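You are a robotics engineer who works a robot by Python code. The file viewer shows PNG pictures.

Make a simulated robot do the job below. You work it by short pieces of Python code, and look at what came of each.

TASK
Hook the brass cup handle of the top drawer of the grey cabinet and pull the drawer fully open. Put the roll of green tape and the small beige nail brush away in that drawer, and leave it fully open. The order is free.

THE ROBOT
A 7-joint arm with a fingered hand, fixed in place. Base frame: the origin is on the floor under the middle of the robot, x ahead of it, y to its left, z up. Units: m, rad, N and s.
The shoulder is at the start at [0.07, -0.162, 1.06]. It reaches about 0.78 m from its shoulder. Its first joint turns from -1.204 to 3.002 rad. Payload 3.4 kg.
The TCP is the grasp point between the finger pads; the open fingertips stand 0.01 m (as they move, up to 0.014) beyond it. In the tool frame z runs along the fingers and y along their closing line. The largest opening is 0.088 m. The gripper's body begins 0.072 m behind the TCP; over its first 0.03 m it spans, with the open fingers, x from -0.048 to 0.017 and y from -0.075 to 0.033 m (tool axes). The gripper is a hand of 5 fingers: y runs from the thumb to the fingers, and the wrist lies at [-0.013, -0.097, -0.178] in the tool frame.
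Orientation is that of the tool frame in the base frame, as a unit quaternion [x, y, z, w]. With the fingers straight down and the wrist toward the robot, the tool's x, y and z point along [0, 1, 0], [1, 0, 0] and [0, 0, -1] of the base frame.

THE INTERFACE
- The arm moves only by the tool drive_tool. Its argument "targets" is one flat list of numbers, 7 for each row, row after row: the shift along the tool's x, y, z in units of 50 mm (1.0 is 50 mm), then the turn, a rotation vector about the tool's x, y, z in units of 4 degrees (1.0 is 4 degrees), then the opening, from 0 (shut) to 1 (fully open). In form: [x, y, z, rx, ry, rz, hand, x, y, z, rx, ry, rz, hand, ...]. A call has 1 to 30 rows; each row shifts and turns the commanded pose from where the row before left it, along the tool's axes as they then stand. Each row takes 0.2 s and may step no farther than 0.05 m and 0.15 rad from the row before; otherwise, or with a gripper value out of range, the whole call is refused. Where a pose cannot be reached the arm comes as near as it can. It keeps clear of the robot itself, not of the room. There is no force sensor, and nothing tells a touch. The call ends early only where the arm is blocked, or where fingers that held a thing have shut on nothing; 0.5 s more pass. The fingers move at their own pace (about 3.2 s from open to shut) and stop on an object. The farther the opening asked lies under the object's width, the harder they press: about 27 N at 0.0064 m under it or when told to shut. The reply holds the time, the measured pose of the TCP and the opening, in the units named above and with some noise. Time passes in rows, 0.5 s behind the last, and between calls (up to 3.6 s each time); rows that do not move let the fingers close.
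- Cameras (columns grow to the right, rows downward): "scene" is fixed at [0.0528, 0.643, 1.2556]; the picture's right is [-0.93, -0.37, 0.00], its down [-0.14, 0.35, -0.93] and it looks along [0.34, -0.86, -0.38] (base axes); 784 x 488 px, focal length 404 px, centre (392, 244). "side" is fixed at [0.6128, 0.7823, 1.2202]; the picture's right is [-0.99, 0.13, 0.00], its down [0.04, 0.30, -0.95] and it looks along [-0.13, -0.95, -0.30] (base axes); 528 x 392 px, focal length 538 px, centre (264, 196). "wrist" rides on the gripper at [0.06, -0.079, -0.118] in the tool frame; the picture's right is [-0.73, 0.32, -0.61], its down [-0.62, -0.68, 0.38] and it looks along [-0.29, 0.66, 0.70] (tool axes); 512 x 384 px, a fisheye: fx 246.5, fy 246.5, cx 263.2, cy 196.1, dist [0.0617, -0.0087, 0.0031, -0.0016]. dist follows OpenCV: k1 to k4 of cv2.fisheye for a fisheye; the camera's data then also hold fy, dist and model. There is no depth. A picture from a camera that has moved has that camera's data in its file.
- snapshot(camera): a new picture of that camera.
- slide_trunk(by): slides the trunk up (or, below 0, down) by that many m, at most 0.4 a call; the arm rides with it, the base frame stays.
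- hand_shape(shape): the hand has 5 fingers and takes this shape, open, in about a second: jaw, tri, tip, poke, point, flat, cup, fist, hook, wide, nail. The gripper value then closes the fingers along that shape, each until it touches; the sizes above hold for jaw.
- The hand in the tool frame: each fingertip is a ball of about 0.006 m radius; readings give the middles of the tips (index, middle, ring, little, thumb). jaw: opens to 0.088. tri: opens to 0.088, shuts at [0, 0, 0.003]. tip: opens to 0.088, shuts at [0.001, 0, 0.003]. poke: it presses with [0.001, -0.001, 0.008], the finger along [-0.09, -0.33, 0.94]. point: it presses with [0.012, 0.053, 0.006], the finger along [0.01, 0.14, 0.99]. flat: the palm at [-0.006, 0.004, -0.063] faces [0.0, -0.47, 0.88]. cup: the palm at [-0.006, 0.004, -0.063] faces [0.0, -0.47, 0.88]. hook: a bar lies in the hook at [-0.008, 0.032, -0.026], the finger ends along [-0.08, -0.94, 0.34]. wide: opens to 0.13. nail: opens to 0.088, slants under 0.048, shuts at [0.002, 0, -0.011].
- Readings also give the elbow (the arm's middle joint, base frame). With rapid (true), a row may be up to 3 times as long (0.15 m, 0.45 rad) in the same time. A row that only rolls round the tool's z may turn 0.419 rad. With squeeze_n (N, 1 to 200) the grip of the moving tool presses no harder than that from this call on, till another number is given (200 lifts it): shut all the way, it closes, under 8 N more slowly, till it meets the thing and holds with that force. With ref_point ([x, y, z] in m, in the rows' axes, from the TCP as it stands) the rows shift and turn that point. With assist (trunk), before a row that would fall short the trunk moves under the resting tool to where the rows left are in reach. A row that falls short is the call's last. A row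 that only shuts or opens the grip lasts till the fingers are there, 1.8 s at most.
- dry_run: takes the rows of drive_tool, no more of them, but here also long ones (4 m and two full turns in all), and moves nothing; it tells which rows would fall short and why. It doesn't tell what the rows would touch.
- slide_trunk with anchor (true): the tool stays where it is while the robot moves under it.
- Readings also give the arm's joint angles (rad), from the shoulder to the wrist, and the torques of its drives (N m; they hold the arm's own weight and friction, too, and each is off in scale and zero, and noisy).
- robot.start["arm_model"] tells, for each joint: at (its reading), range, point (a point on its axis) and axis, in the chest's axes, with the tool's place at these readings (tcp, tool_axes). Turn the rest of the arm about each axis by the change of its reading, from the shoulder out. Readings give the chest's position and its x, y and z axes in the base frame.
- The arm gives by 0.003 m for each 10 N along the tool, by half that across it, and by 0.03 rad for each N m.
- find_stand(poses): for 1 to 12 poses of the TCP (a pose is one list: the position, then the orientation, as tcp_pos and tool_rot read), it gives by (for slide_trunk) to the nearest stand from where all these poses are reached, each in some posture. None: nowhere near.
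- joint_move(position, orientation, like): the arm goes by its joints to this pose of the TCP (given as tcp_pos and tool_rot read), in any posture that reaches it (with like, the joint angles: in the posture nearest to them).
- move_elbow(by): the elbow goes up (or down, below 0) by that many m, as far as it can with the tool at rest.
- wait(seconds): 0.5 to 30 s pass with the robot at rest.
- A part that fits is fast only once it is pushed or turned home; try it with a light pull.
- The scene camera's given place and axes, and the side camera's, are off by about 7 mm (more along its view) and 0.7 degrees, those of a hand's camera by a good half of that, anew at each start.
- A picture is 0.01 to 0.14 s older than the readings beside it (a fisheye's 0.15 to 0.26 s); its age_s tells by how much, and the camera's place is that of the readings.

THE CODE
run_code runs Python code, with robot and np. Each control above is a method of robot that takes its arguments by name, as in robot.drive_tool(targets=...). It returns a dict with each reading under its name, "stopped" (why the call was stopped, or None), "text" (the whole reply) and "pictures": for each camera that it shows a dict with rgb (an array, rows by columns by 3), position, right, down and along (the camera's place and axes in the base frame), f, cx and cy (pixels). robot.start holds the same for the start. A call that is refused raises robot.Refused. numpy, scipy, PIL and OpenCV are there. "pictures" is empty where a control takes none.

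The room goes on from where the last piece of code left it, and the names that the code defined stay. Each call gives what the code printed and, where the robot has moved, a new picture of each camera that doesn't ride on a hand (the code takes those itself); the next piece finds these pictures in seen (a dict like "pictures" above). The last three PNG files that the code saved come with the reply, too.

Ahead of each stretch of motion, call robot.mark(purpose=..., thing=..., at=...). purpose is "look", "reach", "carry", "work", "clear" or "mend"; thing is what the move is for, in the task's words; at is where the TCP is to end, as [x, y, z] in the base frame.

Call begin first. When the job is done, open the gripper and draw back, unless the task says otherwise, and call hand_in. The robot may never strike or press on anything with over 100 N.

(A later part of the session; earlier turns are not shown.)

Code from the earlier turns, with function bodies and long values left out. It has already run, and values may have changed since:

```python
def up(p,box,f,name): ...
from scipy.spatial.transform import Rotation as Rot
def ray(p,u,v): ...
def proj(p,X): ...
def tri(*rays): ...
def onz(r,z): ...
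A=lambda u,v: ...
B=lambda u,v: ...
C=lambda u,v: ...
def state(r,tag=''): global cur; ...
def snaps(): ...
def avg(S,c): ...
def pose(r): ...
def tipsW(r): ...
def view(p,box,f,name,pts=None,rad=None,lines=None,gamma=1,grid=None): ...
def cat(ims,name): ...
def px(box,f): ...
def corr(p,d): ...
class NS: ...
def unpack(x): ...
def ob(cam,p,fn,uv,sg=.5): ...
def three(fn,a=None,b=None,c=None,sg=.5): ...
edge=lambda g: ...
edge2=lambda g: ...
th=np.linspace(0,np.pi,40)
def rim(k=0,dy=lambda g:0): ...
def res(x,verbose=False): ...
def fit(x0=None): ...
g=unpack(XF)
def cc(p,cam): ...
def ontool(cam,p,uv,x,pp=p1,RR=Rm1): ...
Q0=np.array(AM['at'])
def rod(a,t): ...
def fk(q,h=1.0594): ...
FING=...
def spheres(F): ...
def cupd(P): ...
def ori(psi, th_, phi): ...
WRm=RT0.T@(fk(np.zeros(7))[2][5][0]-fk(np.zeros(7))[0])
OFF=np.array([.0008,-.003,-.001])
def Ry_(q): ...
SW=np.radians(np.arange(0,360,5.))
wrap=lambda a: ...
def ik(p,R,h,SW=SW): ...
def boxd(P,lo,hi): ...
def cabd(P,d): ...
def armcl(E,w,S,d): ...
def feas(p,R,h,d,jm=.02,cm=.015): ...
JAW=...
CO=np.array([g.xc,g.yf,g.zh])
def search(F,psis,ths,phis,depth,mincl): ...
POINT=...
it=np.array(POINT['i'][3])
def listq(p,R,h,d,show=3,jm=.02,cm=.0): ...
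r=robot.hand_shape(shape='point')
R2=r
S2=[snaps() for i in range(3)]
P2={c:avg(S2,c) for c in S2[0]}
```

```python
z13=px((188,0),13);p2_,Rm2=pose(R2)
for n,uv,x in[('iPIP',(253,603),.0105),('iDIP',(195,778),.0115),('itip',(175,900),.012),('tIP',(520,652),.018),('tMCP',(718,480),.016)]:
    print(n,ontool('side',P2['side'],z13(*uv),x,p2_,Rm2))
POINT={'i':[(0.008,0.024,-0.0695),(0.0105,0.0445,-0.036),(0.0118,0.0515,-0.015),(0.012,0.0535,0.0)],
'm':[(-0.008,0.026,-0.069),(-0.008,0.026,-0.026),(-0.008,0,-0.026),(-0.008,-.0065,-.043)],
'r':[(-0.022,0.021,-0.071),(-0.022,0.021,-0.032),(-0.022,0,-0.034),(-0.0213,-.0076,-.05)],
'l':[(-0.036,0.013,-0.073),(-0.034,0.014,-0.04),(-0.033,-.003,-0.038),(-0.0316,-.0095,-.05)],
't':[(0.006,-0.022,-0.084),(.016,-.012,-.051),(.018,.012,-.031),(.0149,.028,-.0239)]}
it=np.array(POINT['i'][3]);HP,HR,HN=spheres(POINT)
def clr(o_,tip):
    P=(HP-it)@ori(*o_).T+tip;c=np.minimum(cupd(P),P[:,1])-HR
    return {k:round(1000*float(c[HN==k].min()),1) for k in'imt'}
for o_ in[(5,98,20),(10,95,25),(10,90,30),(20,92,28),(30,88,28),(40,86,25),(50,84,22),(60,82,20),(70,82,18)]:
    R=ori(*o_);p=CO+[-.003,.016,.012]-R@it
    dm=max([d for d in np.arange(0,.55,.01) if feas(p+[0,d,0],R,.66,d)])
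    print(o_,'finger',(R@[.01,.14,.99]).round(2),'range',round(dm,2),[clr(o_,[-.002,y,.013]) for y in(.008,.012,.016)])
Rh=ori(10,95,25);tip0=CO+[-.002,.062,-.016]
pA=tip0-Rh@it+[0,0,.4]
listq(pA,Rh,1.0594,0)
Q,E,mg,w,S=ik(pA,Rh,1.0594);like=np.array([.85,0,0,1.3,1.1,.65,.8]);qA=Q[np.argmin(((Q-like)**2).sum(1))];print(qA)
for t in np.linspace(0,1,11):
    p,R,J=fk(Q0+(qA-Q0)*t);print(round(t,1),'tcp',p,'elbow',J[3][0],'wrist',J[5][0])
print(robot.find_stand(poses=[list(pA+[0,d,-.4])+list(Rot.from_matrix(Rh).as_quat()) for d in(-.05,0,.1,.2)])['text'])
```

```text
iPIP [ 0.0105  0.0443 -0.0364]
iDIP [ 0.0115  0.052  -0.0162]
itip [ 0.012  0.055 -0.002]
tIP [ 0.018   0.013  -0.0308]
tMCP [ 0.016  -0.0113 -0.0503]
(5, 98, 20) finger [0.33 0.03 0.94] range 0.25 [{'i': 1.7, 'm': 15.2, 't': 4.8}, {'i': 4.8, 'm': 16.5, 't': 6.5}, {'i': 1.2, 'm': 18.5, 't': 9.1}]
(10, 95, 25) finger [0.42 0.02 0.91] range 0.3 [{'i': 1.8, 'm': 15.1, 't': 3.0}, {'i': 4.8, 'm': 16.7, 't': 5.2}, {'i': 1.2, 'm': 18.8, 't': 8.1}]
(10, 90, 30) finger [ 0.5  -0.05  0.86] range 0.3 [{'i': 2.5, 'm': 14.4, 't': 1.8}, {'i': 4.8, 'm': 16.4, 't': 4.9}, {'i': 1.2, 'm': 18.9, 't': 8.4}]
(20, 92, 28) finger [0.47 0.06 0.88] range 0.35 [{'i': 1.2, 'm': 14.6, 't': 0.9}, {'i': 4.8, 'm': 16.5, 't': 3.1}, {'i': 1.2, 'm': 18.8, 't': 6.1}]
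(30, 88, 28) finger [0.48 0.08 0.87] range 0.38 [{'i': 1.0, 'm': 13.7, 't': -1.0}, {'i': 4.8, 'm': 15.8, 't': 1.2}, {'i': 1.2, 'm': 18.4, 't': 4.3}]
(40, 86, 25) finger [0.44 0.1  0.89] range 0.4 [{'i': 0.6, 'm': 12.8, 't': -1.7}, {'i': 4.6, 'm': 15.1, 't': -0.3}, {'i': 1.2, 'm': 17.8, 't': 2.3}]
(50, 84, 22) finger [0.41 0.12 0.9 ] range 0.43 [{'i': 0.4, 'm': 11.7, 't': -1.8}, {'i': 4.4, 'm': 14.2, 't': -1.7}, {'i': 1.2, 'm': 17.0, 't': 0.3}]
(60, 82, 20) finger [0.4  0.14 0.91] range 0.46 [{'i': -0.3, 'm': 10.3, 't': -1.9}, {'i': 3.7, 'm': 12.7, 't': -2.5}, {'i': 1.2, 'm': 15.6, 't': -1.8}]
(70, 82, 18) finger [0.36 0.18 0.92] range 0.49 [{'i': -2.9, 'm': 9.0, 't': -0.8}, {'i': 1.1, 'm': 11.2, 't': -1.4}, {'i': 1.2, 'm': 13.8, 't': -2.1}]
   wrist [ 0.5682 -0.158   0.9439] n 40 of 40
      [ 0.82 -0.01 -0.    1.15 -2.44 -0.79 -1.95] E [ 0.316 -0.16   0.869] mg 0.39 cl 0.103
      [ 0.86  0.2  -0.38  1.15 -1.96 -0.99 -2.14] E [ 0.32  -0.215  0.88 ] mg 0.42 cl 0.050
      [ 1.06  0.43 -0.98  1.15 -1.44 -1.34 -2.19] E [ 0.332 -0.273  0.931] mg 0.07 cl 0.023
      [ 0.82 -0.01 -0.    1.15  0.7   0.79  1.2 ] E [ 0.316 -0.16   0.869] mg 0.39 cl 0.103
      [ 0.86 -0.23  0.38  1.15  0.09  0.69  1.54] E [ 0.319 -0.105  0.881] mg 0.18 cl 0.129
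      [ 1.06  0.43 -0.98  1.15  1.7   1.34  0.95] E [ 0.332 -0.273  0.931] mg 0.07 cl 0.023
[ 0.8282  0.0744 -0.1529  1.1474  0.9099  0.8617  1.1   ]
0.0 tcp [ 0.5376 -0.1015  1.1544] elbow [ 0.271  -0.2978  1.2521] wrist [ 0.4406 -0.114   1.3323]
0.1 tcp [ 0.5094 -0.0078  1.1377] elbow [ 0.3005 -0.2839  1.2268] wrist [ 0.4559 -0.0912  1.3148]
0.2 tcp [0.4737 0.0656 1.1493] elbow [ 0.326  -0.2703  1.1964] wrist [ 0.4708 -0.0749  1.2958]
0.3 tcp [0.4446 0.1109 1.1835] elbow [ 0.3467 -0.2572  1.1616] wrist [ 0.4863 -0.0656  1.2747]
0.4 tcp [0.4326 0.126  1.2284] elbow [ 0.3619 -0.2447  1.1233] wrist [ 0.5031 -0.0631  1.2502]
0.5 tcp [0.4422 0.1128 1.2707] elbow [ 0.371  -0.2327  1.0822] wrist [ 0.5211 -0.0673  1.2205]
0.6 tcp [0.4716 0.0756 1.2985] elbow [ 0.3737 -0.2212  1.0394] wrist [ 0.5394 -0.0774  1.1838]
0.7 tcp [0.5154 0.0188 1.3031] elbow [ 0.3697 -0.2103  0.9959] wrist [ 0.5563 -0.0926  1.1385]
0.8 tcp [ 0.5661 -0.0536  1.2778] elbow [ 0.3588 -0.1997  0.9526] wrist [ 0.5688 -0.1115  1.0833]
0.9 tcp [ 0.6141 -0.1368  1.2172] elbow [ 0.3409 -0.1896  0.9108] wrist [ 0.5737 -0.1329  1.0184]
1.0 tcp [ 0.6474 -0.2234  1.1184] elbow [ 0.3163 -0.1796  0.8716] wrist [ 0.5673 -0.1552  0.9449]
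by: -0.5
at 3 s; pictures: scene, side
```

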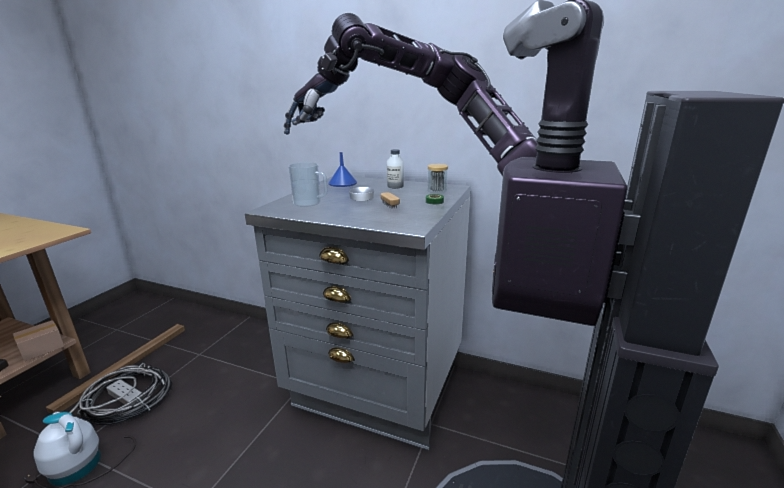

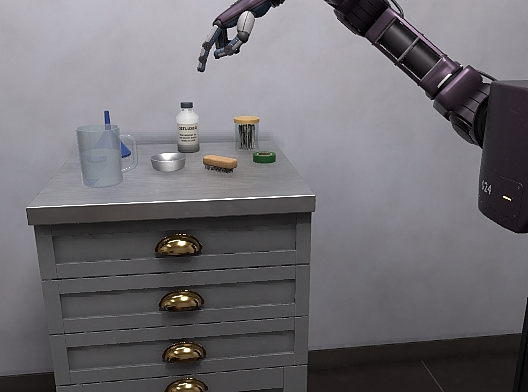

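```python
quat=lambda R:[float(x) for x in Rot.from_matrix(R).as_quat()]
KEY=[(0,(10,94,25)),(.15,(12,94,26)),(.28,(20,92,28)),(.34,(30,88,28)),(.38,(42,85,25)),(.42,(54,82,22)),(.46,(66,80,19))]
def oat(d): return [np.interp(d,[k[0] for k in KEY],[k[1][j] for k in KEY]) for j in range(3)]
for d in(0,.05,.15,.25,.3,.35,.4,.45):
    R=ori(*oat(d));p=CO+[-.002,.015+d,.012]-R@it
    print(d,robot.find_stand(poses=[list(p+[0,0,.4])+quat(R)])['text']);listq(p,R,.6594,d,show=2)
Q,E,mg,w,S=ik(pA,Rh,1.0594);like=np.array([.85,0,0,1.3,-2.1,-.8,-2.1]);qB=Q[np.argmin(((Q-like)**2).sum(1))];print(qB)
for t in np.linspace(0,1,11):
    p,R,J=fk(Q0+(qB-Q0)*t);print(round(t,1),'tcp',p,'elbow',J[3][0],'wrist',J[5][0])
```

```text
0 by: -0.1
   wrist [ 0.5686 -0.2016  0.574 ] n 46 of 52
      [ 0.87  0.04  0.08  1.18 -2.43 -0.67 -1.93] E [ 0.324 -0.178  0.48 ] mg 0.43 cl 0.096
      [ 1.74 -0.34  2.28  1.18  1.23 -1.38 -0.85] E [ 0.368 -0.08   0.692] mg 0.03 cl 0.096
      [0.87 0.04 0.08 1.18 0.71 0.67 1.21] E [ 0.324 -0.178  0.48 ] mg 0.44 cl 0.096
      [ 1.74 -0.34  2.28  1.18 -1.91  1.38  2.29] E [ 0.368 -0.08   0.692] mg 0.03 cl 0.096
0.05 by: -0.1
   wrist [ 0.5661 -0.1528  0.5744] n 40 of 40
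      [ 0.85 -0.02 -0.    1.21 -2.35 -0.72 -2.05] E [ 0.322 -0.156  0.477] mg 0.38 cl 0.133
      [ 1.15  0.47 -1.07  1.21 -1.32 -1.37 -2.25] E [ 0.338 -0.281  0.553] mg 0.04 cl 0.007
      [ 0.85 -0.02 -0.    1.21  0.79  0.72  1.09] E [ 0.322 -0.156  0.477] mg 0.38 cl 0.133
      [ 1.15  0.47 -1.07  1.21  1.83  1.37  0.89] E [ 0.338 -0.281  0.553] mg 0.04 cl 0.007
0.15 by: -0.1
   wrist [ 0.5612 -0.0551  0.5751] n 31 of 31
      [ 0.87 -0.15 -0.17  1.16 -2.28 -0.86 -2.22] E [ 0.322 -0.113  0.483] mg 0.25 cl 0.135
      [ 1.1   0.22 -0.95  1.16 -1.48 -1.34 -2.39] E [ 0.351 -0.208  0.533] mg 0.07 cl 0.080
      [ 0.87 -0.15 -0.17  1.16  0.86  0.86  0.92] E [ 0.322 -0.113  0.483] mg 0.25 cl 0.135
      [ 1.1   0.22 -0.95  1.16  1.66  1.34  0.75] E [ 0.351 -0.208  0.533] mg 0.07 cl 0.080
0.25 by: -0.1
   wrist [0.5441 0.0386 0.5801] n 24 of 24
      [ 0.89 -0.32 -0.25  1.06 -2.3  -0.92 -2.27] E [ 0.315 -0.059  0.498] mg 0.08 cl 0.127
      [ 1.13  0.   -0.99  1.06 -1.48 -1.37 -2.43] E [ 0.356 -0.141  0.539] mg 0.05 cl 0.085
      [ 0.89 -0.32 -0.25  1.06  0.84  0.92  0.88] E [ 0.315 -0.059  0.498] mg 0.08 cl 0.127
      [ 1.13  0.   -0.99  1.06  1.66  1.37  0.72] E [ 0.356 -0.141  0.539] mg 0.05 cl 0.085
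0.3 by: 0.0
   wrist [0.5325 0.0842 0.5846] n 20 of 20
      [ 0.94 -0.36 -0.38  0.99 -2.16 -1.   -2.3 ] E [ 0.316 -0.045  0.51 ] mg 0.04 cl 0.114
      [ 1.16 -0.11 -1.04  0.99 -1.44 -1.38 -2.4 ] E [ 0.356 -0.107  0.55 ] mg 0.03 cl 0.078
      [ 0.94 -0.36 -0.38  0.99  0.98  1.    0.84] E [ 0.316 -0.045  0.51 ] mg 0.04 cl 0.114
      [ 1.16 -0.11 -1.04  0.99  1.7   1.38  0.74] E [ 0.356 -0.107  0.55 ] mg 0.03 cl 0.078
0.35 by: None
   wrist [0.5151 0.1253 0.592 ] n 16 of 16
      [ 0.99 -0.37 -0.58  0.94 -1.93 -1.08 -2.3 ] E [ 0.321 -0.038  0.524] mg 0.03 cl 0.096
      [ 1.19 -0.2  -1.08  0.94 -1.38 -1.37 -2.32] E [ 0.352 -0.078  0.559] mg 0.04 cl 0.071
      [ 0.99 -0.37 -0.58  0.94  1.22  1.08  0.84] E [ 0.321 -0.038  0.524] mg 0.03 cl 0.096
      [ 1.19 -0.2  -1.08  0.94  1.76  1.37  0.82] E [ 0.352 -0.078  0.559] mg 0.04 cl 0.071
0.4 by: 0.0
   wrist [0.4952 0.1556 0.5985] n 14 of 14
      [ 1.05 -0.36 -0.79  0.94 -1.69 -1.11 -2.18] E [ 0.326 -0.035  0.537] mg 0.04 cl 0.078
      [ 1.24 -0.25 -1.21  0.94 -1.24 -1.36 -2.15] E [ 0.352 -0.063  0.574] mg 0.05 cl 0.058
      [ 1.05 -0.36 -0.79  0.94  1.45  1.11  0.97] E [ 0.326 -0.035  0.537] mg 0.04 cl 0.078
      [ 1.24 -0.25 -1.21  0.94  1.9   1.36  1.  ] E [ 0.352 -0.063  0.574] mg 0.05 cl 0.058
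0.45 by: 0.0
   wrist [0.4778 0.1787 0.6047] n 16 of 16
      [ 1.1  -0.38 -0.91  0.94 -1.53 -1.08 -2.02] E [ 0.328 -0.029  0.548] mg 0.02 cl 0.062
      [ 1.34 -0.27 -1.39  0.94 -1.03 -1.36 -1.93] E [ 0.354 -0.053  0.598] mg 0.05 cl 0.038
      [ 1.1  -0.38 -0.91  0.94  1.61  1.08  1.12] E [ 0.328 -0.029  0.548] mg 0.02 cl 0.062
      [ 1.34 -0.27 -1.39  0.94  2.12  1.36  1.21] E [ 0.354 -0.053  0.598] mg 0.05 cl 0.038
[ 0.8282  0.0744 -0.1529  1.1474 -2.2317 -0.8617 -2.0415]
0.0 tcp [ 0.5376 -0.1015  1.1544] elbow [ 0.271  -0.2978  1.2521] wrist [ 0.4406 -0.114   1.3323]
0.1 tcp [ 0.5686 -0.0249  1.1596] elbow [ 0.3005 -0.2839  1.2268] wrist [ 0.4559 -0.0912  1.3148]
0.2 tcp [0.5857 0.0428 1.1769] elbow [ 0.326  -0.2703  1.1964] wrist [ 0.4708 -0.0749  1.2958]
0.3 tcp [0.5943 0.0916 1.2054] elbow [ 0.3467 -0.2572  1.1616] wrist [ 0.4863 -0.0656  1.2747]
0.4 tcp [0.6014 0.1141 1.2399] elbow [ 0.3619 -0.2447  1.1233] wrist [ 0.5031 -0.0632  1.2502]
0.5 tcp [0.6124 0.1065 1.2719] elbow [ 0.371  -0.2327  1.0822] wrist [ 0.5211 -0.0673  1.2205]
0.6 tcp [0.629  0.0698 1.291 ] elbow [ 0.3737 -0.2212  1.0394] wrist [ 0.5395 -0.0775  1.1838]
0.7 tcp [0.6483 0.0092 1.2879] elbow [ 0.3697 -0.2103  0.9959] wrist [ 0.5563 -0.0926  1.1384]
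0.8 tcp [ 0.6636 -0.0667  1.2571] elbow [ 0.3588 -0.1997  0.9526] wrist [ 0.5689 -0.1116  1.0833]
0.9 tcp [ 0.6659 -0.1477  1.1986] elbow [ 0.3409 -0.1896  0.9108] wrist [ 0.5738 -0.133   1.0183]
1.0 tcp [ 0.6474 -0.2234  1.1184] elbow [ 0.3163 -0.1796  0.8716] wrist [ 0.5674 -0.1552  0.9448]
at 3 s; pictures: scene, side
```

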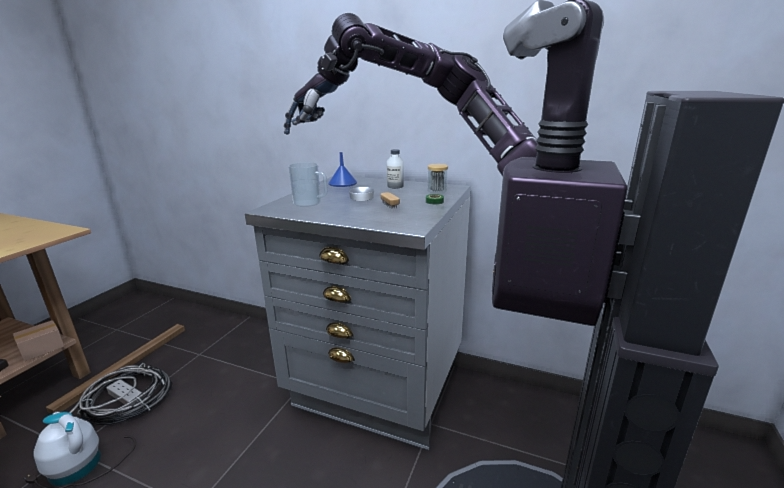

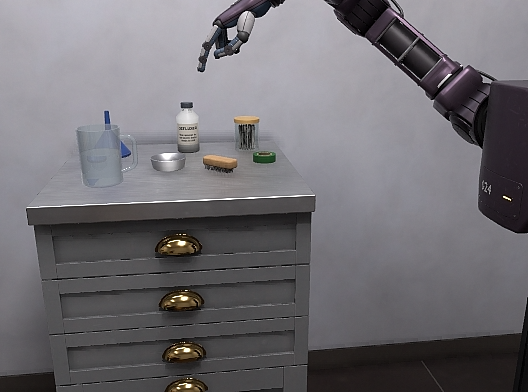

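```python
from scipy.spatial.transform import Slerp
def rows_of(p,R,path,hand):
    out=[];hand=np.broadcast_to(hand,len(path))
    for (p2,R2_),h in zip(path,hand):
        out+=list(R.T@(p2-p)/.05)+list(Rot.from_matrix(R.T@R2_).as_rotvec()/np.radians(4))+[h];p,R=p2,R2_
    return [float(x) for x in out]
def slerp(Ra,Rb,t): return Ra@Rot.from_rotvec(Rot.from_matrix(Ra.T@Rb).as_rotvec()*t).as_matrix()
def hookpose(d,y=.015,z=.012,x=-.002):
    R=ori(*oat(d));return CO+[x,y+d,z]-R@it,R
pc,Rc=pose(cur)
print(np.degrees(Rot.from_matrix(Rh@Rc.T).as_rotvec()))
pull=[(hookpose(d)[0]+[0,0,.4],hookpose(d)[1]) for d in(0,.1,.2,.28,.34,.38,.42,.46)]
for nm,qq in(('A',qA),('B',qB)):
    path=[(fk(Q0+(qq-Q0)*t)[0]+OFF,fk(Q0+(qq-Q0)*t)[1]) for t in np.linspace(0,1,11)[1:]]
    r=robot.dry_run(targets=rows_of(pc,Rc,path+pull,1));print(nm,r)
path=[(pc+(pA-pc)*t,slerp(Rc,Rh,t)) for t in np.linspace(0,1,11)[1:]]
r=robot.dry_run(targets=rows_of(pc,Rc,path+pull,1));print(r)
for p,R in path: listq(p,R,1.0594,0,show=2)
```

```text
[121.1283 -99.7207 -17.28  ]
A {'stopped': None, 'text': 'every row is in reach\nfingertips at the last pose, as now bent (base frame): [[0.648, 0.134, 1.155], [0.591, 0.169, 1.12], [0.593, 0.18, 1.109], [0.595, 0.19, 1.106], [0.618, 0.138, 1.14]]', 'every row is in reach': '', 'fingertips at the last pose, as now bent (base frame)': [[0.648, 0.134, 1.155], [0.591, 0.169, 1.12], [0.593, 0.18, 1.109], [0.595, 0.19, 1.106], [0.618, 0.138, 1.14]], 'pictures': {}}
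B {'stopped': None, 'text': 'every row is in reach\nfingertips at the last pose, as now bent (base frame): [[0.649, 0.134, 1.155], [0.591, 0.17, 1.12], [0.593, 0.18, 1.109], [0.595, 0.19, 1.106], [0.618, 0.138, 1.14]]', 'every row is in reach': '', 'fingertips at the last pose, as now bent (base frame)': [[0.649, 0.134, 1.155], [0.591, 0.17, 1.12], [0.593, 0.18, 1.109], [0.595, 0.19, 1.106], [0.618, 0.138, 1.14]], 'pictures': {}}
{'stopped': None, 'text': 'every row is in reach\nfingertips at the last pose, as now bent (base frame): [[0.648, 0.134, 1.155], [0.591, 0.17, 1.119], [0.593, 0.18, 1.109], [0.595, 0.19, 1.106], [0.618, 0.138, 1.14]]', 'every row is in reach': '', 'fingertips at the last pose, as now bent (base frame)': [[0.648, 0.134, 1.155], [0.591, 0.17, 1.119], [0.593, 0.18, 1.109], [0.595, 0.19, 1.106], [0.618, 0.138, 1.14]], 'pictures': {}}
   wrist [ 0.423  -0.161   1.3023] n 20 of 20
      [ 2.17  0.74 -1.56  1.66  1.47 -1.33  1.08] E [ 0.275 -0.351  1.198] mg 0.08 cl 0.263
      [ 2.75  0.5  -2.5   1.66  2.04 -0.73  0.95] E [ 0.198 -0.297  1.308] mg 0.07 cl 0.314
      [ 2.17  0.74 -1.56  1.66 -1.67  1.33 -2.06] E [ 0.275 -0.351  1.198] mg 0.08 cl 0.263
      [ 2.75  0.5  -2.5   1.66 -1.1   0.73 -2.19] E [ 0.198 -0.297  1.308] mg 0.07 cl 0.314
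   wrist [ 0.4087 -0.1976  1.2623] n 26 of 26
      [ 1.71  0.82 -1.01  1.82  1.15 -1.38  1.17] E [ 0.294 -0.374  1.106] mg 0.03 cl 0.189
      [ 2.74  0.67 -2.49  1.82  1.63 -0.52  1.36] E [ 0.191 -0.343  1.281] mg 0.07 cl 0.311
      [ 1.71  0.82 -1.01  1.82 -1.99  1.38 -1.97] E [ 0.294 -0.374  1.106] mg 0.03 cl 0.189
      [ 2.74  0.67 -2.49  1.82 -1.51  0.52 -1.78] E [ 0.191 -0.343  1.281] mg 0.07 cl 0.311
   wrist [ 0.4009 -0.2249  1.2143] n 30 of 30
      [ 1.29  0.76 -0.54  1.95  0.89 -1.34  1.18] E [ 0.302 -0.367  1.017] mg 0.07 cl 0.102
      [ 2.65  0.85 -2.45  1.95  0.94 -0.44  1.99] E [ 0.193 -0.384  1.24 ] mg 0.11 cl 0.300
      [ 1.29  0.76 -0.54  1.95 -2.25  1.34 -1.96] E [ 0.302 -0.367  1.017] mg 0.07 cl 0.102
      [ 2.65  0.85 -2.45  1.95 -2.2   0.44 -1.15] E [ 0.193 -0.384  1.24 ] mg 0.11 cl 0.300
   wrist [ 0.4011 -0.2418  1.1616] n 44 of 44
      [ 0.95  0.37 -0.01  2.02  0.61 -1.39  0.9 ] E [ 0.322 -0.274  0.913] mg 0.03 cl 0.012
      [ 2.59 -0.32  2.54  2.02 -0.68 -1.23 -1.42] E [ 0.246 -0.081  1.3  ] mg 0.03 cl 0.258
      [ 0.95  0.37 -0.01  2.02 -2.53  1.39 -2.24] E [ 0.322 -0.274  0.913] mg 0.03 cl 0.012
      [ 2.59 -0.32  2.54  2.02  2.46  1.23  1.72] E [ 0.246 -0.081  1.3  ] mg 0.03 cl 0.258
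   wrist [ 0.4099 -0.2479  1.1079] n 48 of 48
      [ 0.8   0.16  0.18  2.02  0.56 -1.15  0.79] E [ 0.309 -0.219  0.867] mg 0.27 cl 0.049
      [ 2.05  1.11 -2.    2.02 -0.2  -0.65  2.9 ] E [ 0.22  -0.428  1.123] mg 0.10 cl 0.203
      [ 0.8   0.16  0.18  2.02 -2.59  1.15 -2.35] E [ 0.309 -0.219  0.867] mg 0.27 cl 0.049
      [ 2.38  0.98 -2.44  2.02  2.77  0.72  0.12] E [ 0.216 -0.41   1.179] mg 0.09 cl 0.204
   wrist [ 0.4276 -0.2437  1.057 ] n 56 of 56
      [ 0.68  0.13  0.17  1.97  0.57 -0.76  0.86] E [ 0.285 -0.21   0.839] mg 0.54 cl 0.058
      [ 2.23  0.91 -2.48  1.97 -0.64 -1.04 -2.66] E [ 0.244 -0.398  1.166] mg 0.09 cl 0.157
      [ 0.68  0.13  0.17  1.97 -2.57  0.76 -2.29] E [ 0.285 -0.21   0.839] mg 0.29 cl 0.058
      [ 2.23  0.91 -2.48  1.97  2.5   1.04  0.48] E [ 0.244 -0.398  1.166] mg 0.09 cl 0.157
   wrist [ 0.4537 -0.2305  1.0124] n 59 of 59
      [ 0.62  0.09  0.15  1.85  0.59 -0.36  0.91] E [ 0.273 -0.197  0.825] mg 0.49 cl 0.067
      [ 2.07  0.81 -2.46  1.85 -0.71 -1.36 -2.43] E [ 0.28  -0.374  1.148] mg 0.05 cl 0.122
      [ 0.62  0.09  0.15  1.85 -2.55  0.36 -2.23] E [ 0.273 -0.197  0.825] mg 0.31 cl 0.067
      [ 2.07  0.81 -2.46  1.85  2.43  1.36  0.71] E [ 0.28  -0.374  1.148] mg 0.05 cl 0.122
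   wrist [ 0.487  -0.2101  0.9772] n 57 of 57
      [ 0.62  0.1   0.05  1.67 -1.9  -0.08 -2.75] E [ 0.273 -0.197  0.825] mg 0.25 cl 0.071
      [ 1.59  0.84 -1.89  1.67 -0.92 -1.38 -2.45] E [ 0.298 -0.375  1.054] mg 0.03 cl 0.101
      [0.63 0.04 0.11 1.67 0.11 0.03 1.47] E [ 0.275 -0.181  0.825] mg 0.45 cl 0.082
      [ 1.59  0.84 -1.89  1.67  2.22  1.38  0.69] E [ 0.298 -0.375  1.054] mg 0.03 cl 0.101
   wrist [ 0.5258 -0.185   0.9539] n 48 of 48
      [ 0.69  0.05  0.01  1.44 -2.42 -0.43 -2.12] E [ 0.29  -0.178  0.839] mg 0.44 cl 0.089
      [ 1.22  0.69 -1.37  1.44 -1.17 -1.36 -2.38] E [ 0.314 -0.338  0.976] mg 0.05 cl 0.056
      [0.69 0.05 0.01 1.44 0.72 0.43 1.02] E [ 0.29  -0.178  0.839] mg 0.45 cl 0.089
      [ 1.22  0.69 -1.37  1.44  1.97  1.36  0.77] E [ 0.314 -0.338  0.976] mg 0.05 cl 0.056
   wrist [ 0.5682 -0.158   0.9439] n 40 of 40
      [ 0.82 -0.01 -0.    1.15 -2.44 -0.79 -1.95] E [ 0.316 -0.16   0.869] mg 0.39 cl 0.103
      [ 1.06  0.43 -0.98  1.15 -1.44 -1.34 -2.19] E [ 0.332 -0.273  0.931] mg 0.07 cl 0.023
      [ 0.82 -0.01 -0.    1.15  0.7   0.79  1.2 ] E [ 0.316 -0.16   0.869] mg 0.39 cl 0.103
      [ 1.06  0.43 -0.98  1.15  1.7   1.34  0.95] E [ 0.332 -0.273  0.931] mg 0.07 cl 0.023
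at 3 s; pictures: scene, side
```

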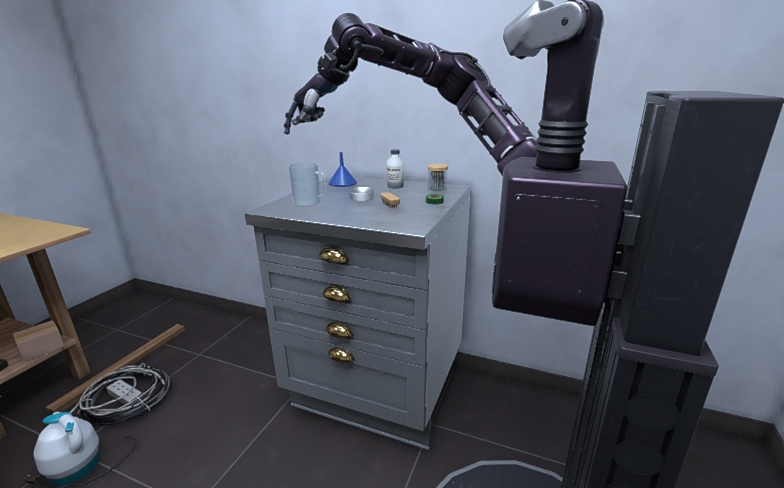

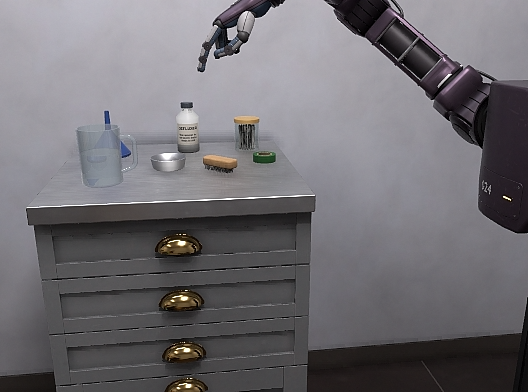

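```python
def ease(n,a=.2):
    t=(np.arange(n)+.5)/n;v=np.minimum(1,np.minimum(t,1-t)/a);return np.cumsum(v)/v.sum()
CMD=[*pose(cur)]
def go(path,hand,tag='',dry=True,**kw):
    T=rows_of(CMD[0],CMD[1],path,hand)
    if dry:
        d=robot.dry_run(targets=T)
        if 'every row is in reach' not in d['text']: print('NOT RUN:',d['text']);return None
    r=robot.drive_tool(targets=T,**kw);state(r,tag)
    p,R=pose(r);print('err',p-path[-1][0],Rot.from_matrix(R@path[-1][1].T).as_rotvec(),'stopped',r['stopped'])
    CMD[0],CMD[1]=(path[-1] if r['stopped'] is None else (p,R))
    return r
Rh=ori(*oat(0));pA=tip0-Rh@it+[0,0,.4]
ref=WRm*.7
a_,b_=pc+Rc@ref,pA+Rh@ref
path=[(a_+(b_-a_)*t-slerp(Rc,Rh,t)@ref,slerp(Rc,Rh,t)) for t in ease(24,.15)]
robot.mark(purpose='reach',thing='brass cup handle of the top drawer',at=[float(x) for x in hookpose(0)[0]])
r=go(path,1,'turn up')
```

```text
time_s: 9.5
tcp_pos: [0.6485, -0.2251, 1.1218]
tool_rot: [0.212, 0.054, 0.971, -0.093]
width: 0.0
shape: point
fingertips: [[0.0134, 0.0523, -0.0003], [-0.0082, -0.0061, -0.0481], [-0.0207, -0.0077, -0.053], [-0.0315, -0.0076, -0.0559], [0.0145, 0.0261, -0.0225]]
joint angles: [0.829, 0.03, -0.089, 1.15, -2.3, -0.833, -2.026]
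joint torques: [9.19, -0.31, 0.48, 2.32, -0.52, -0.08, 0.02]
elbow: [0.3175, -0.1705, 0.8714]
joints allow a turn about the tool's z of: [0.698, -0.524]
trunk travel left (down, up): [-0.546, 0.394]
chest position: [0.0013, -0.0003, 1.0594]
chest axes: [[1.0, 0.0, -0.0011], [0.0, 1.0, 0.0012], [0.0011, -0.0012, 1.0]]
err [-0.0002  0.001   0.0035] [-0.0021 -0.001   0.0015] stopped None
at 10 s; pictures: scene, side
```

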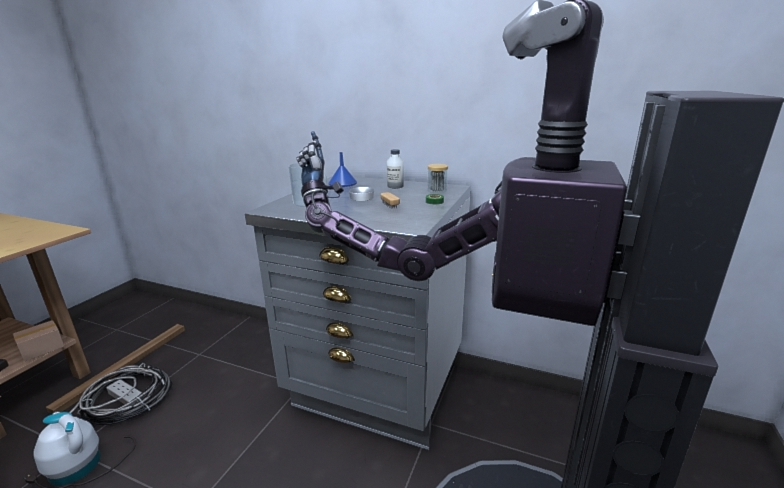

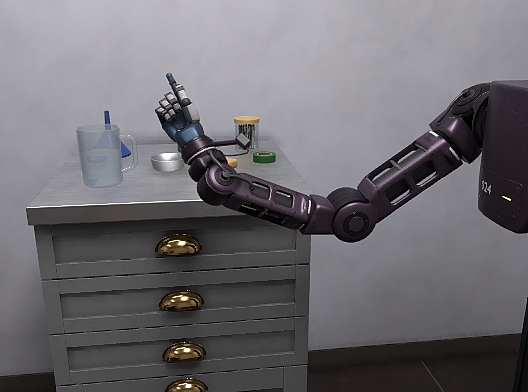

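```python
def grab(n=3):
    S=[snaps() for i in range(n)];return {c:avg(S,c) for c in S[0]}
def model_lines(g,d=0):
    L=[g.W([[-g.wt,g.yb,g.zt],[-g.wt,g.oh,g.zt],[g.wt,g.oh,g.zt],[g.wt,g.yb,g.zt]]),g.W([[-g.wt,g.oh,g.zu],[g.wt,g.oh,g.zu]])]
    L.append(g.W([[-g.wd,d,g.zu],[-g.wd,d,g.z1],[g.wd,d,g.z1],[g.wd,d,g.zu],[-g.wd,d,g.zu]]))
    for k in range(2):
        dd=d*(k==0)
        L.append(rim(k,lambda g:dd)(g));L.append(g.W(np.stack([g.fa*np.cos(th),0*th+g.yh+dd,g.zh-k*g.pitch+g.fc*np.sin(th)],1)))
    return L
P3=grab();R3=cur
view(cc(P3['wrist'],'wrist'),(0,0,512,384),3,'a.png',tipsW(R3),.006,lines=model_lines(g),gamma=.8)
cat([view(cc(P3['scene'],'scene'),(290,120,350,200),11,None,tipsW(R3),.006,gamma=.7),view(cc(P3['side'],'side'),(145,60,215,140),11,None,tipsW(R3),.006,gamma=.7)],'b.png')
```

```text
at 10 s; pictures: a.png, b.png
```

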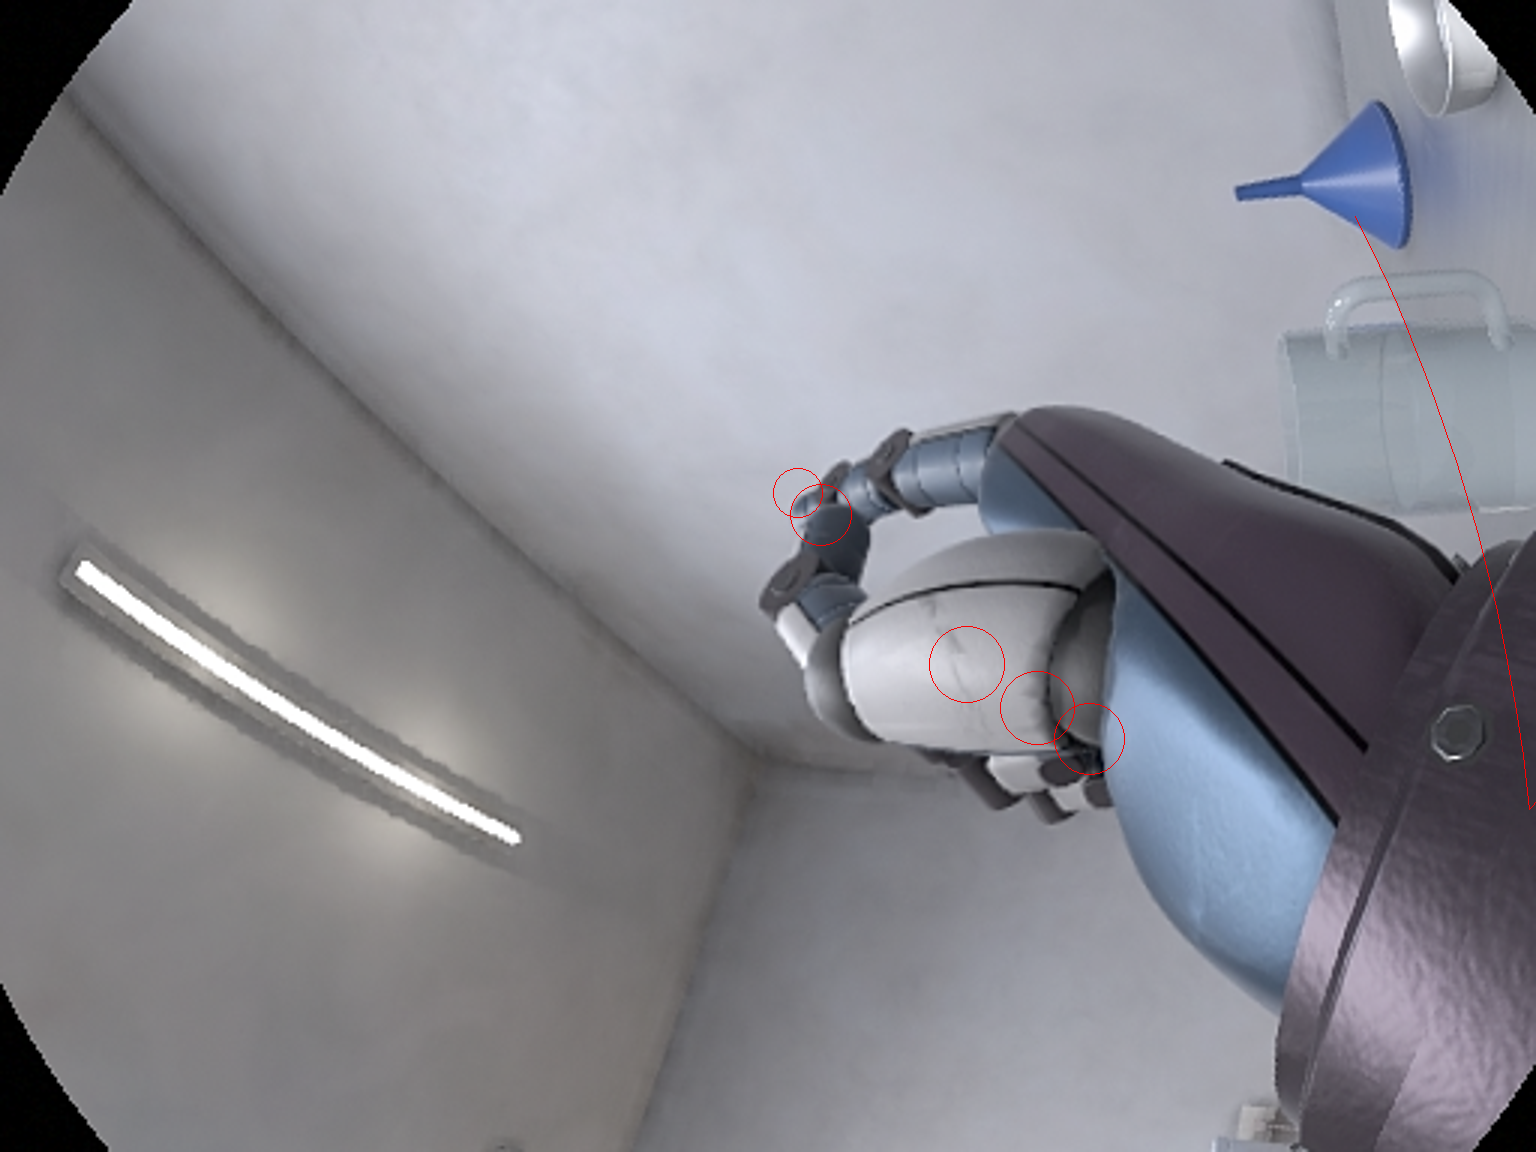

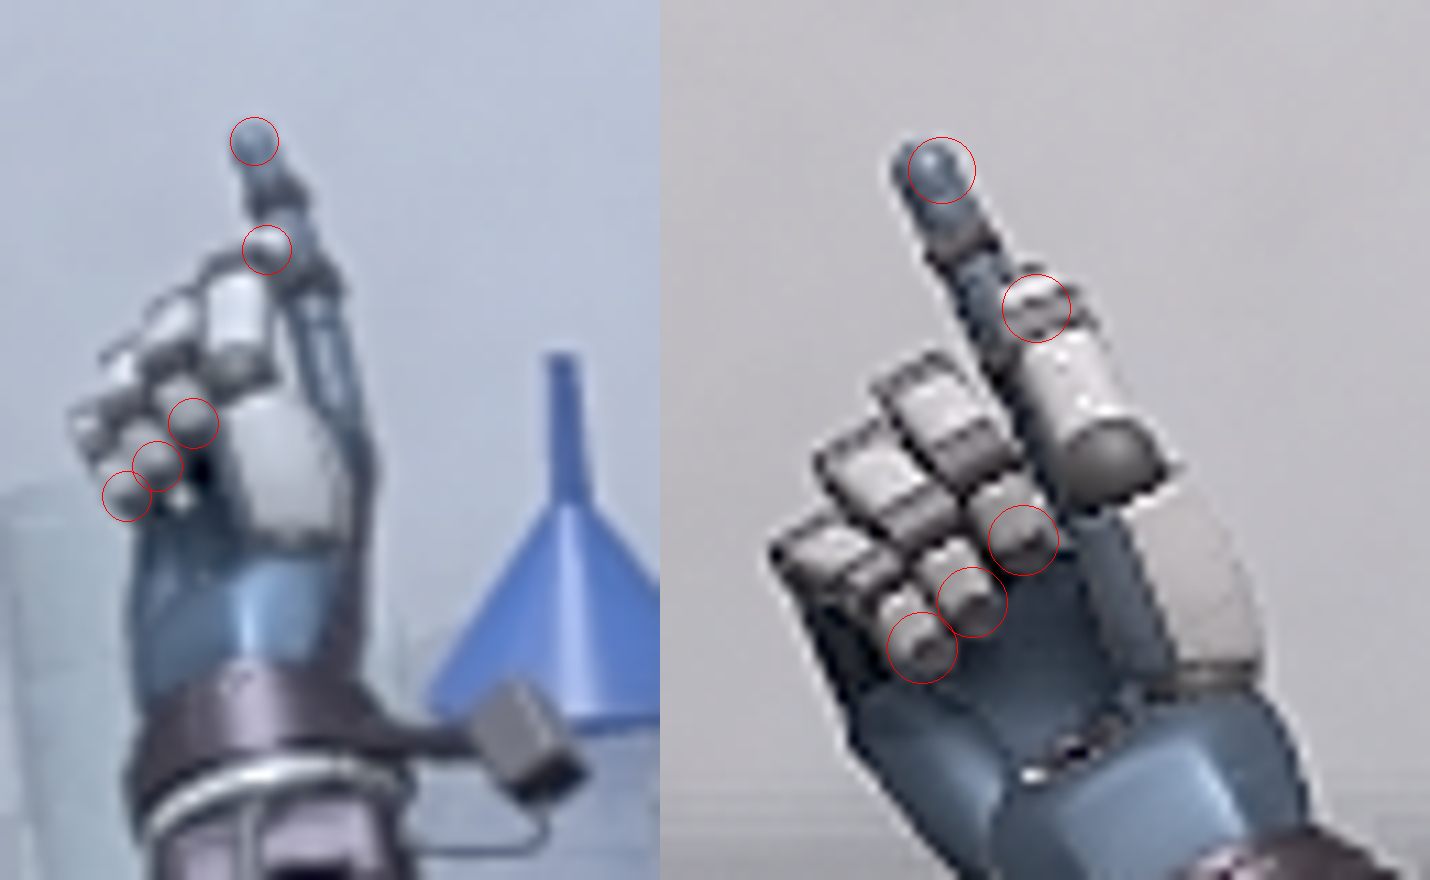

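```python
r=robot.slide_trunk(by=-0.4);state(r,'down');R4=r
CMD[0]=CMD[0]+[0,0,r['chest position'][2]-R3['chest position'][2]]
print(pose(r)[0]-CMD[0],tipsW(r)[0]-CO)
P4=grab()
view(cc(P4['wrist'],'wrist'),(0,0,512,384),3,'a.png',tipsW(R4),.006,lines=model_lines(g),gamma=.7)
cat([view(cc(P4['scene'],'scene'),(300,235,360,315),11,None,tipsW(R4),.006,lines=model_lines(g),gamma=.7),view(cc(P4['side'],'side'),(145,225,215,305),11,None,tipsW(R4),.006,lines=model_lines(g),gamma=.7)],'b.png')
```

```text
time_s: 15.1
tcp_pos: [0.6476, -0.2244, 0.7208]
tool_rot: [0.212, 0.054, 0.971, -0.093]
width: 0.0
shape: point
fingertips: [[0.0134, 0.0523, -0.0003], [-0.0082, -0.0061, -0.0481], [-0.0207, -0.0077, -0.053], [-0.0315, -0.0076, -0.0559], [0.0145, 0.0261, -0.0225]]
joint angles: [0.829, 0.03, -0.086, 1.15, -2.304, -0.831, -2.025]
joint torques: [9.35, 0.41, 0.52, 2.19, -0.49, -0.1, 0.0]
elbow: [0.3168, -0.1669, 0.4721]
trunk travel left (down, up): [-0.146, 0.794]
chest position: [-0.0001, -0.0007, 0.659]
chest axes: [[1.0, 0.0, -0.0012], [0.0, 1.0, 0.0012], [0.0012, -0.0012, 1.0]]
[-0.0011  0.0017  0.0029] [-0.0046  0.0646 -0.0131]
at 15 s; pictures: scene, side, a.png, b.png
```

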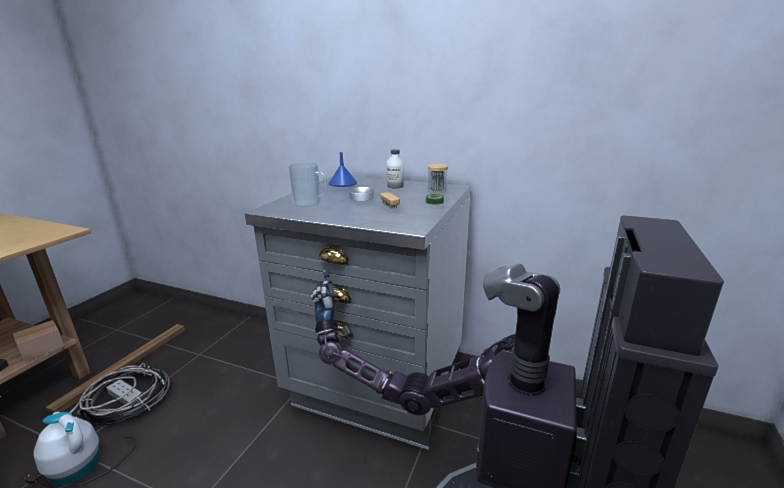

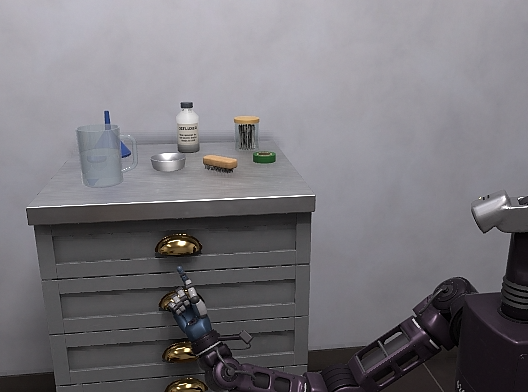

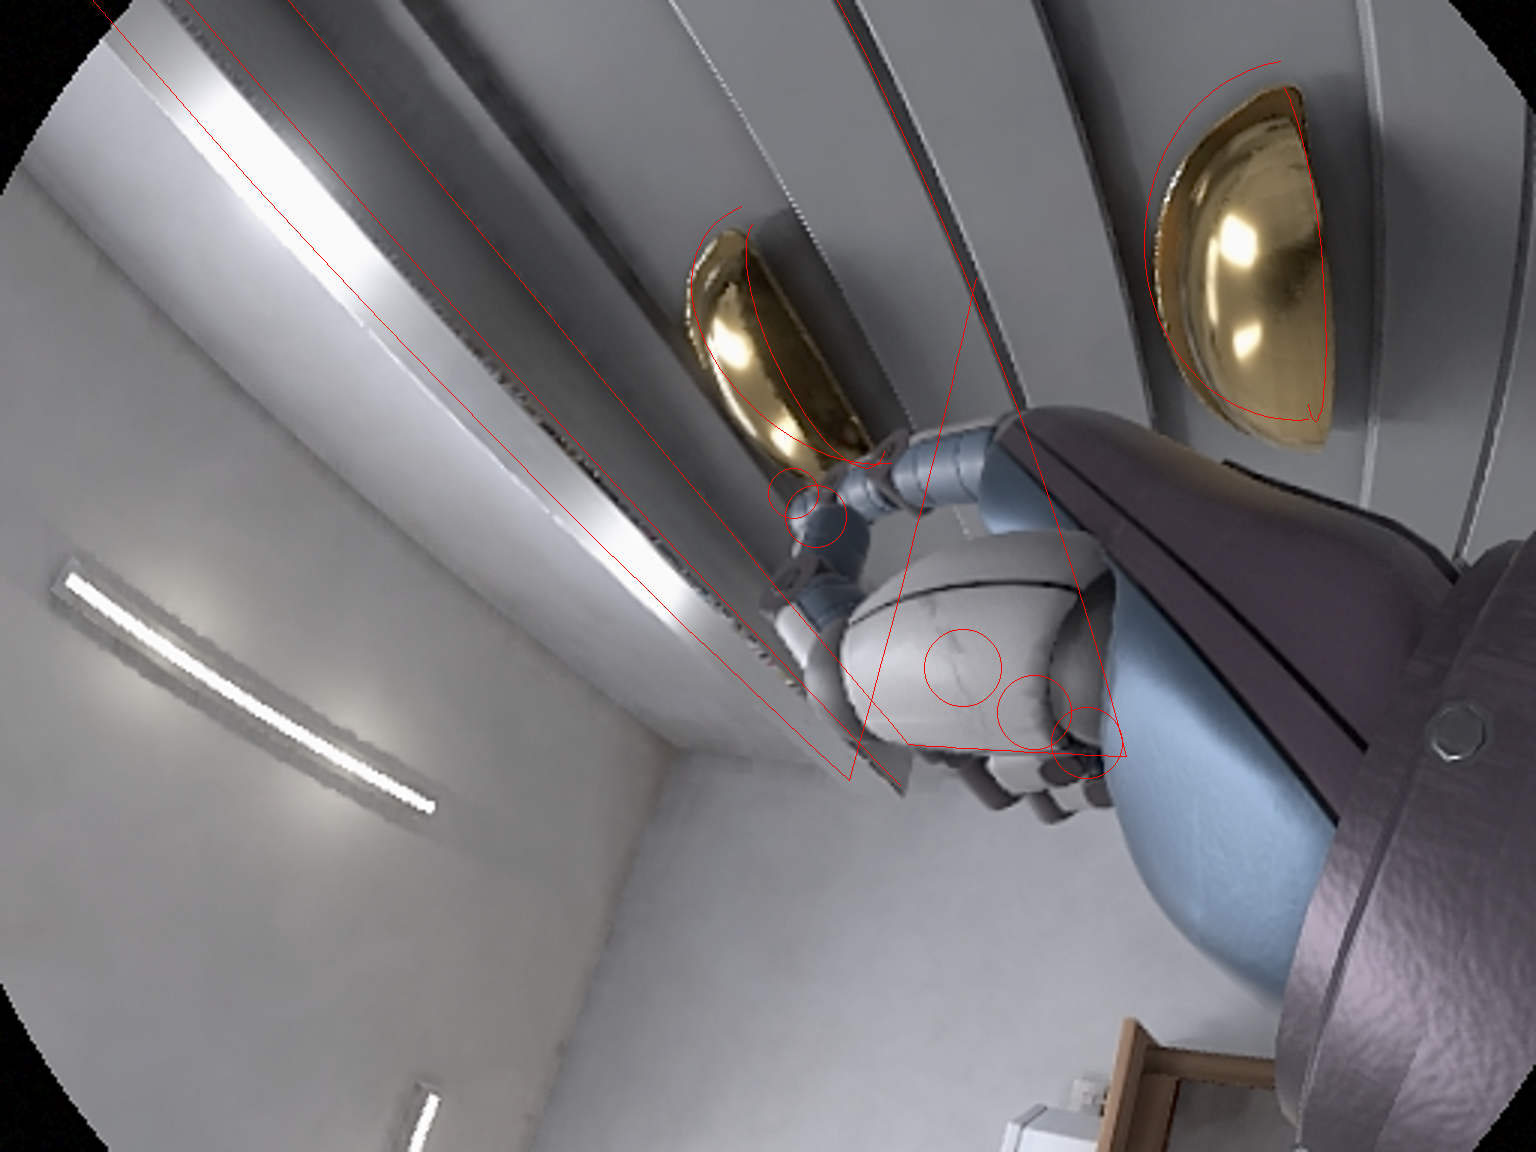

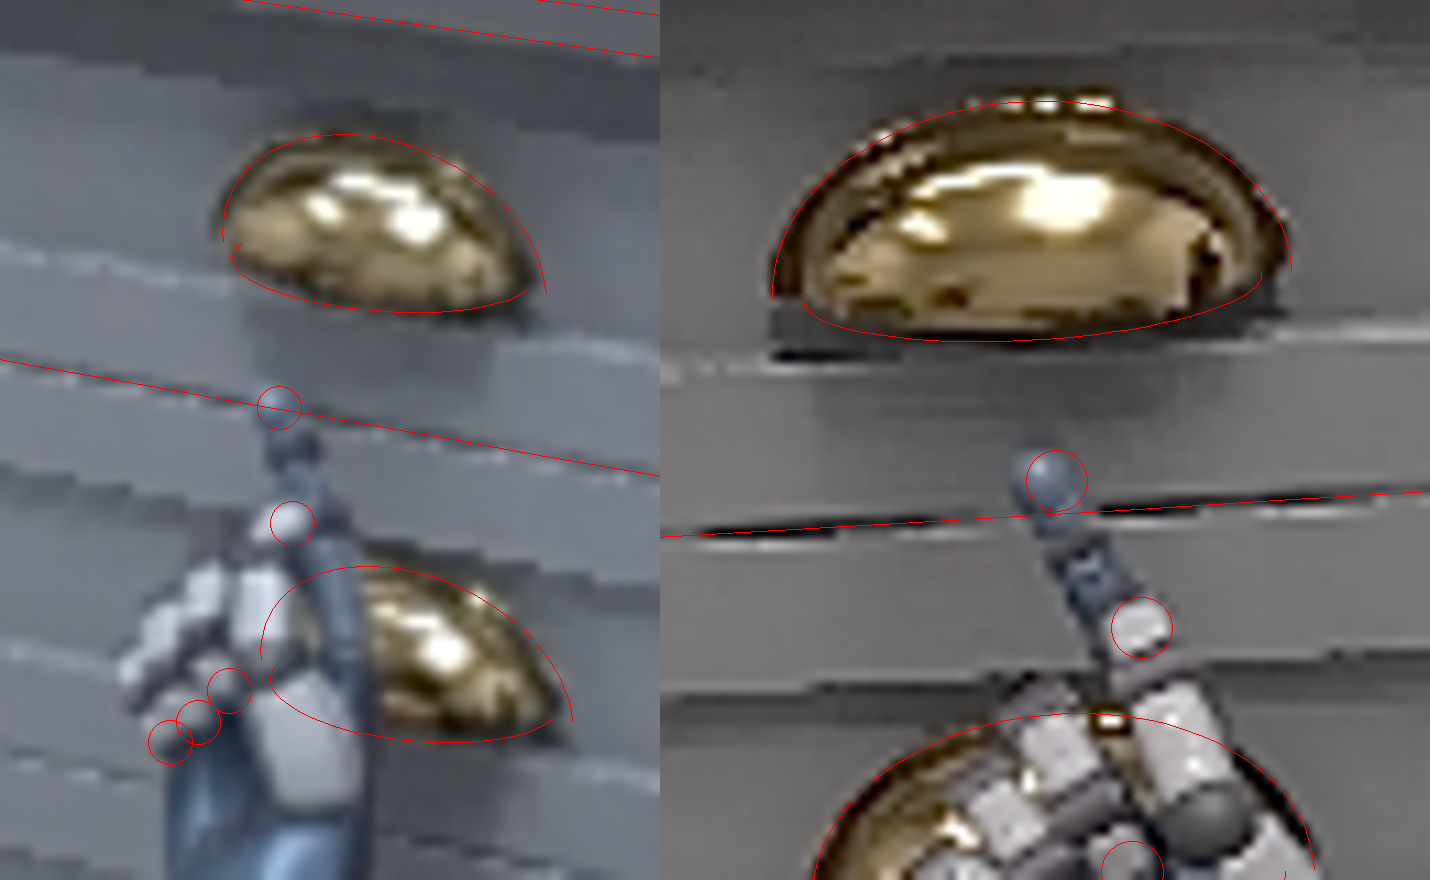

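```python
view(P4['wrist'],(215,65,335,215),9,'a.png',gamma=.5)
view(P4['wrist'],(365,15,475,165),9,'b.png',gamma=.6)
view(P3['wrist'],(240,125,340,215),12,'c.png',gamma=.6)
```

```text
at 15 s; pictures: a.png, b.png, c.png
```

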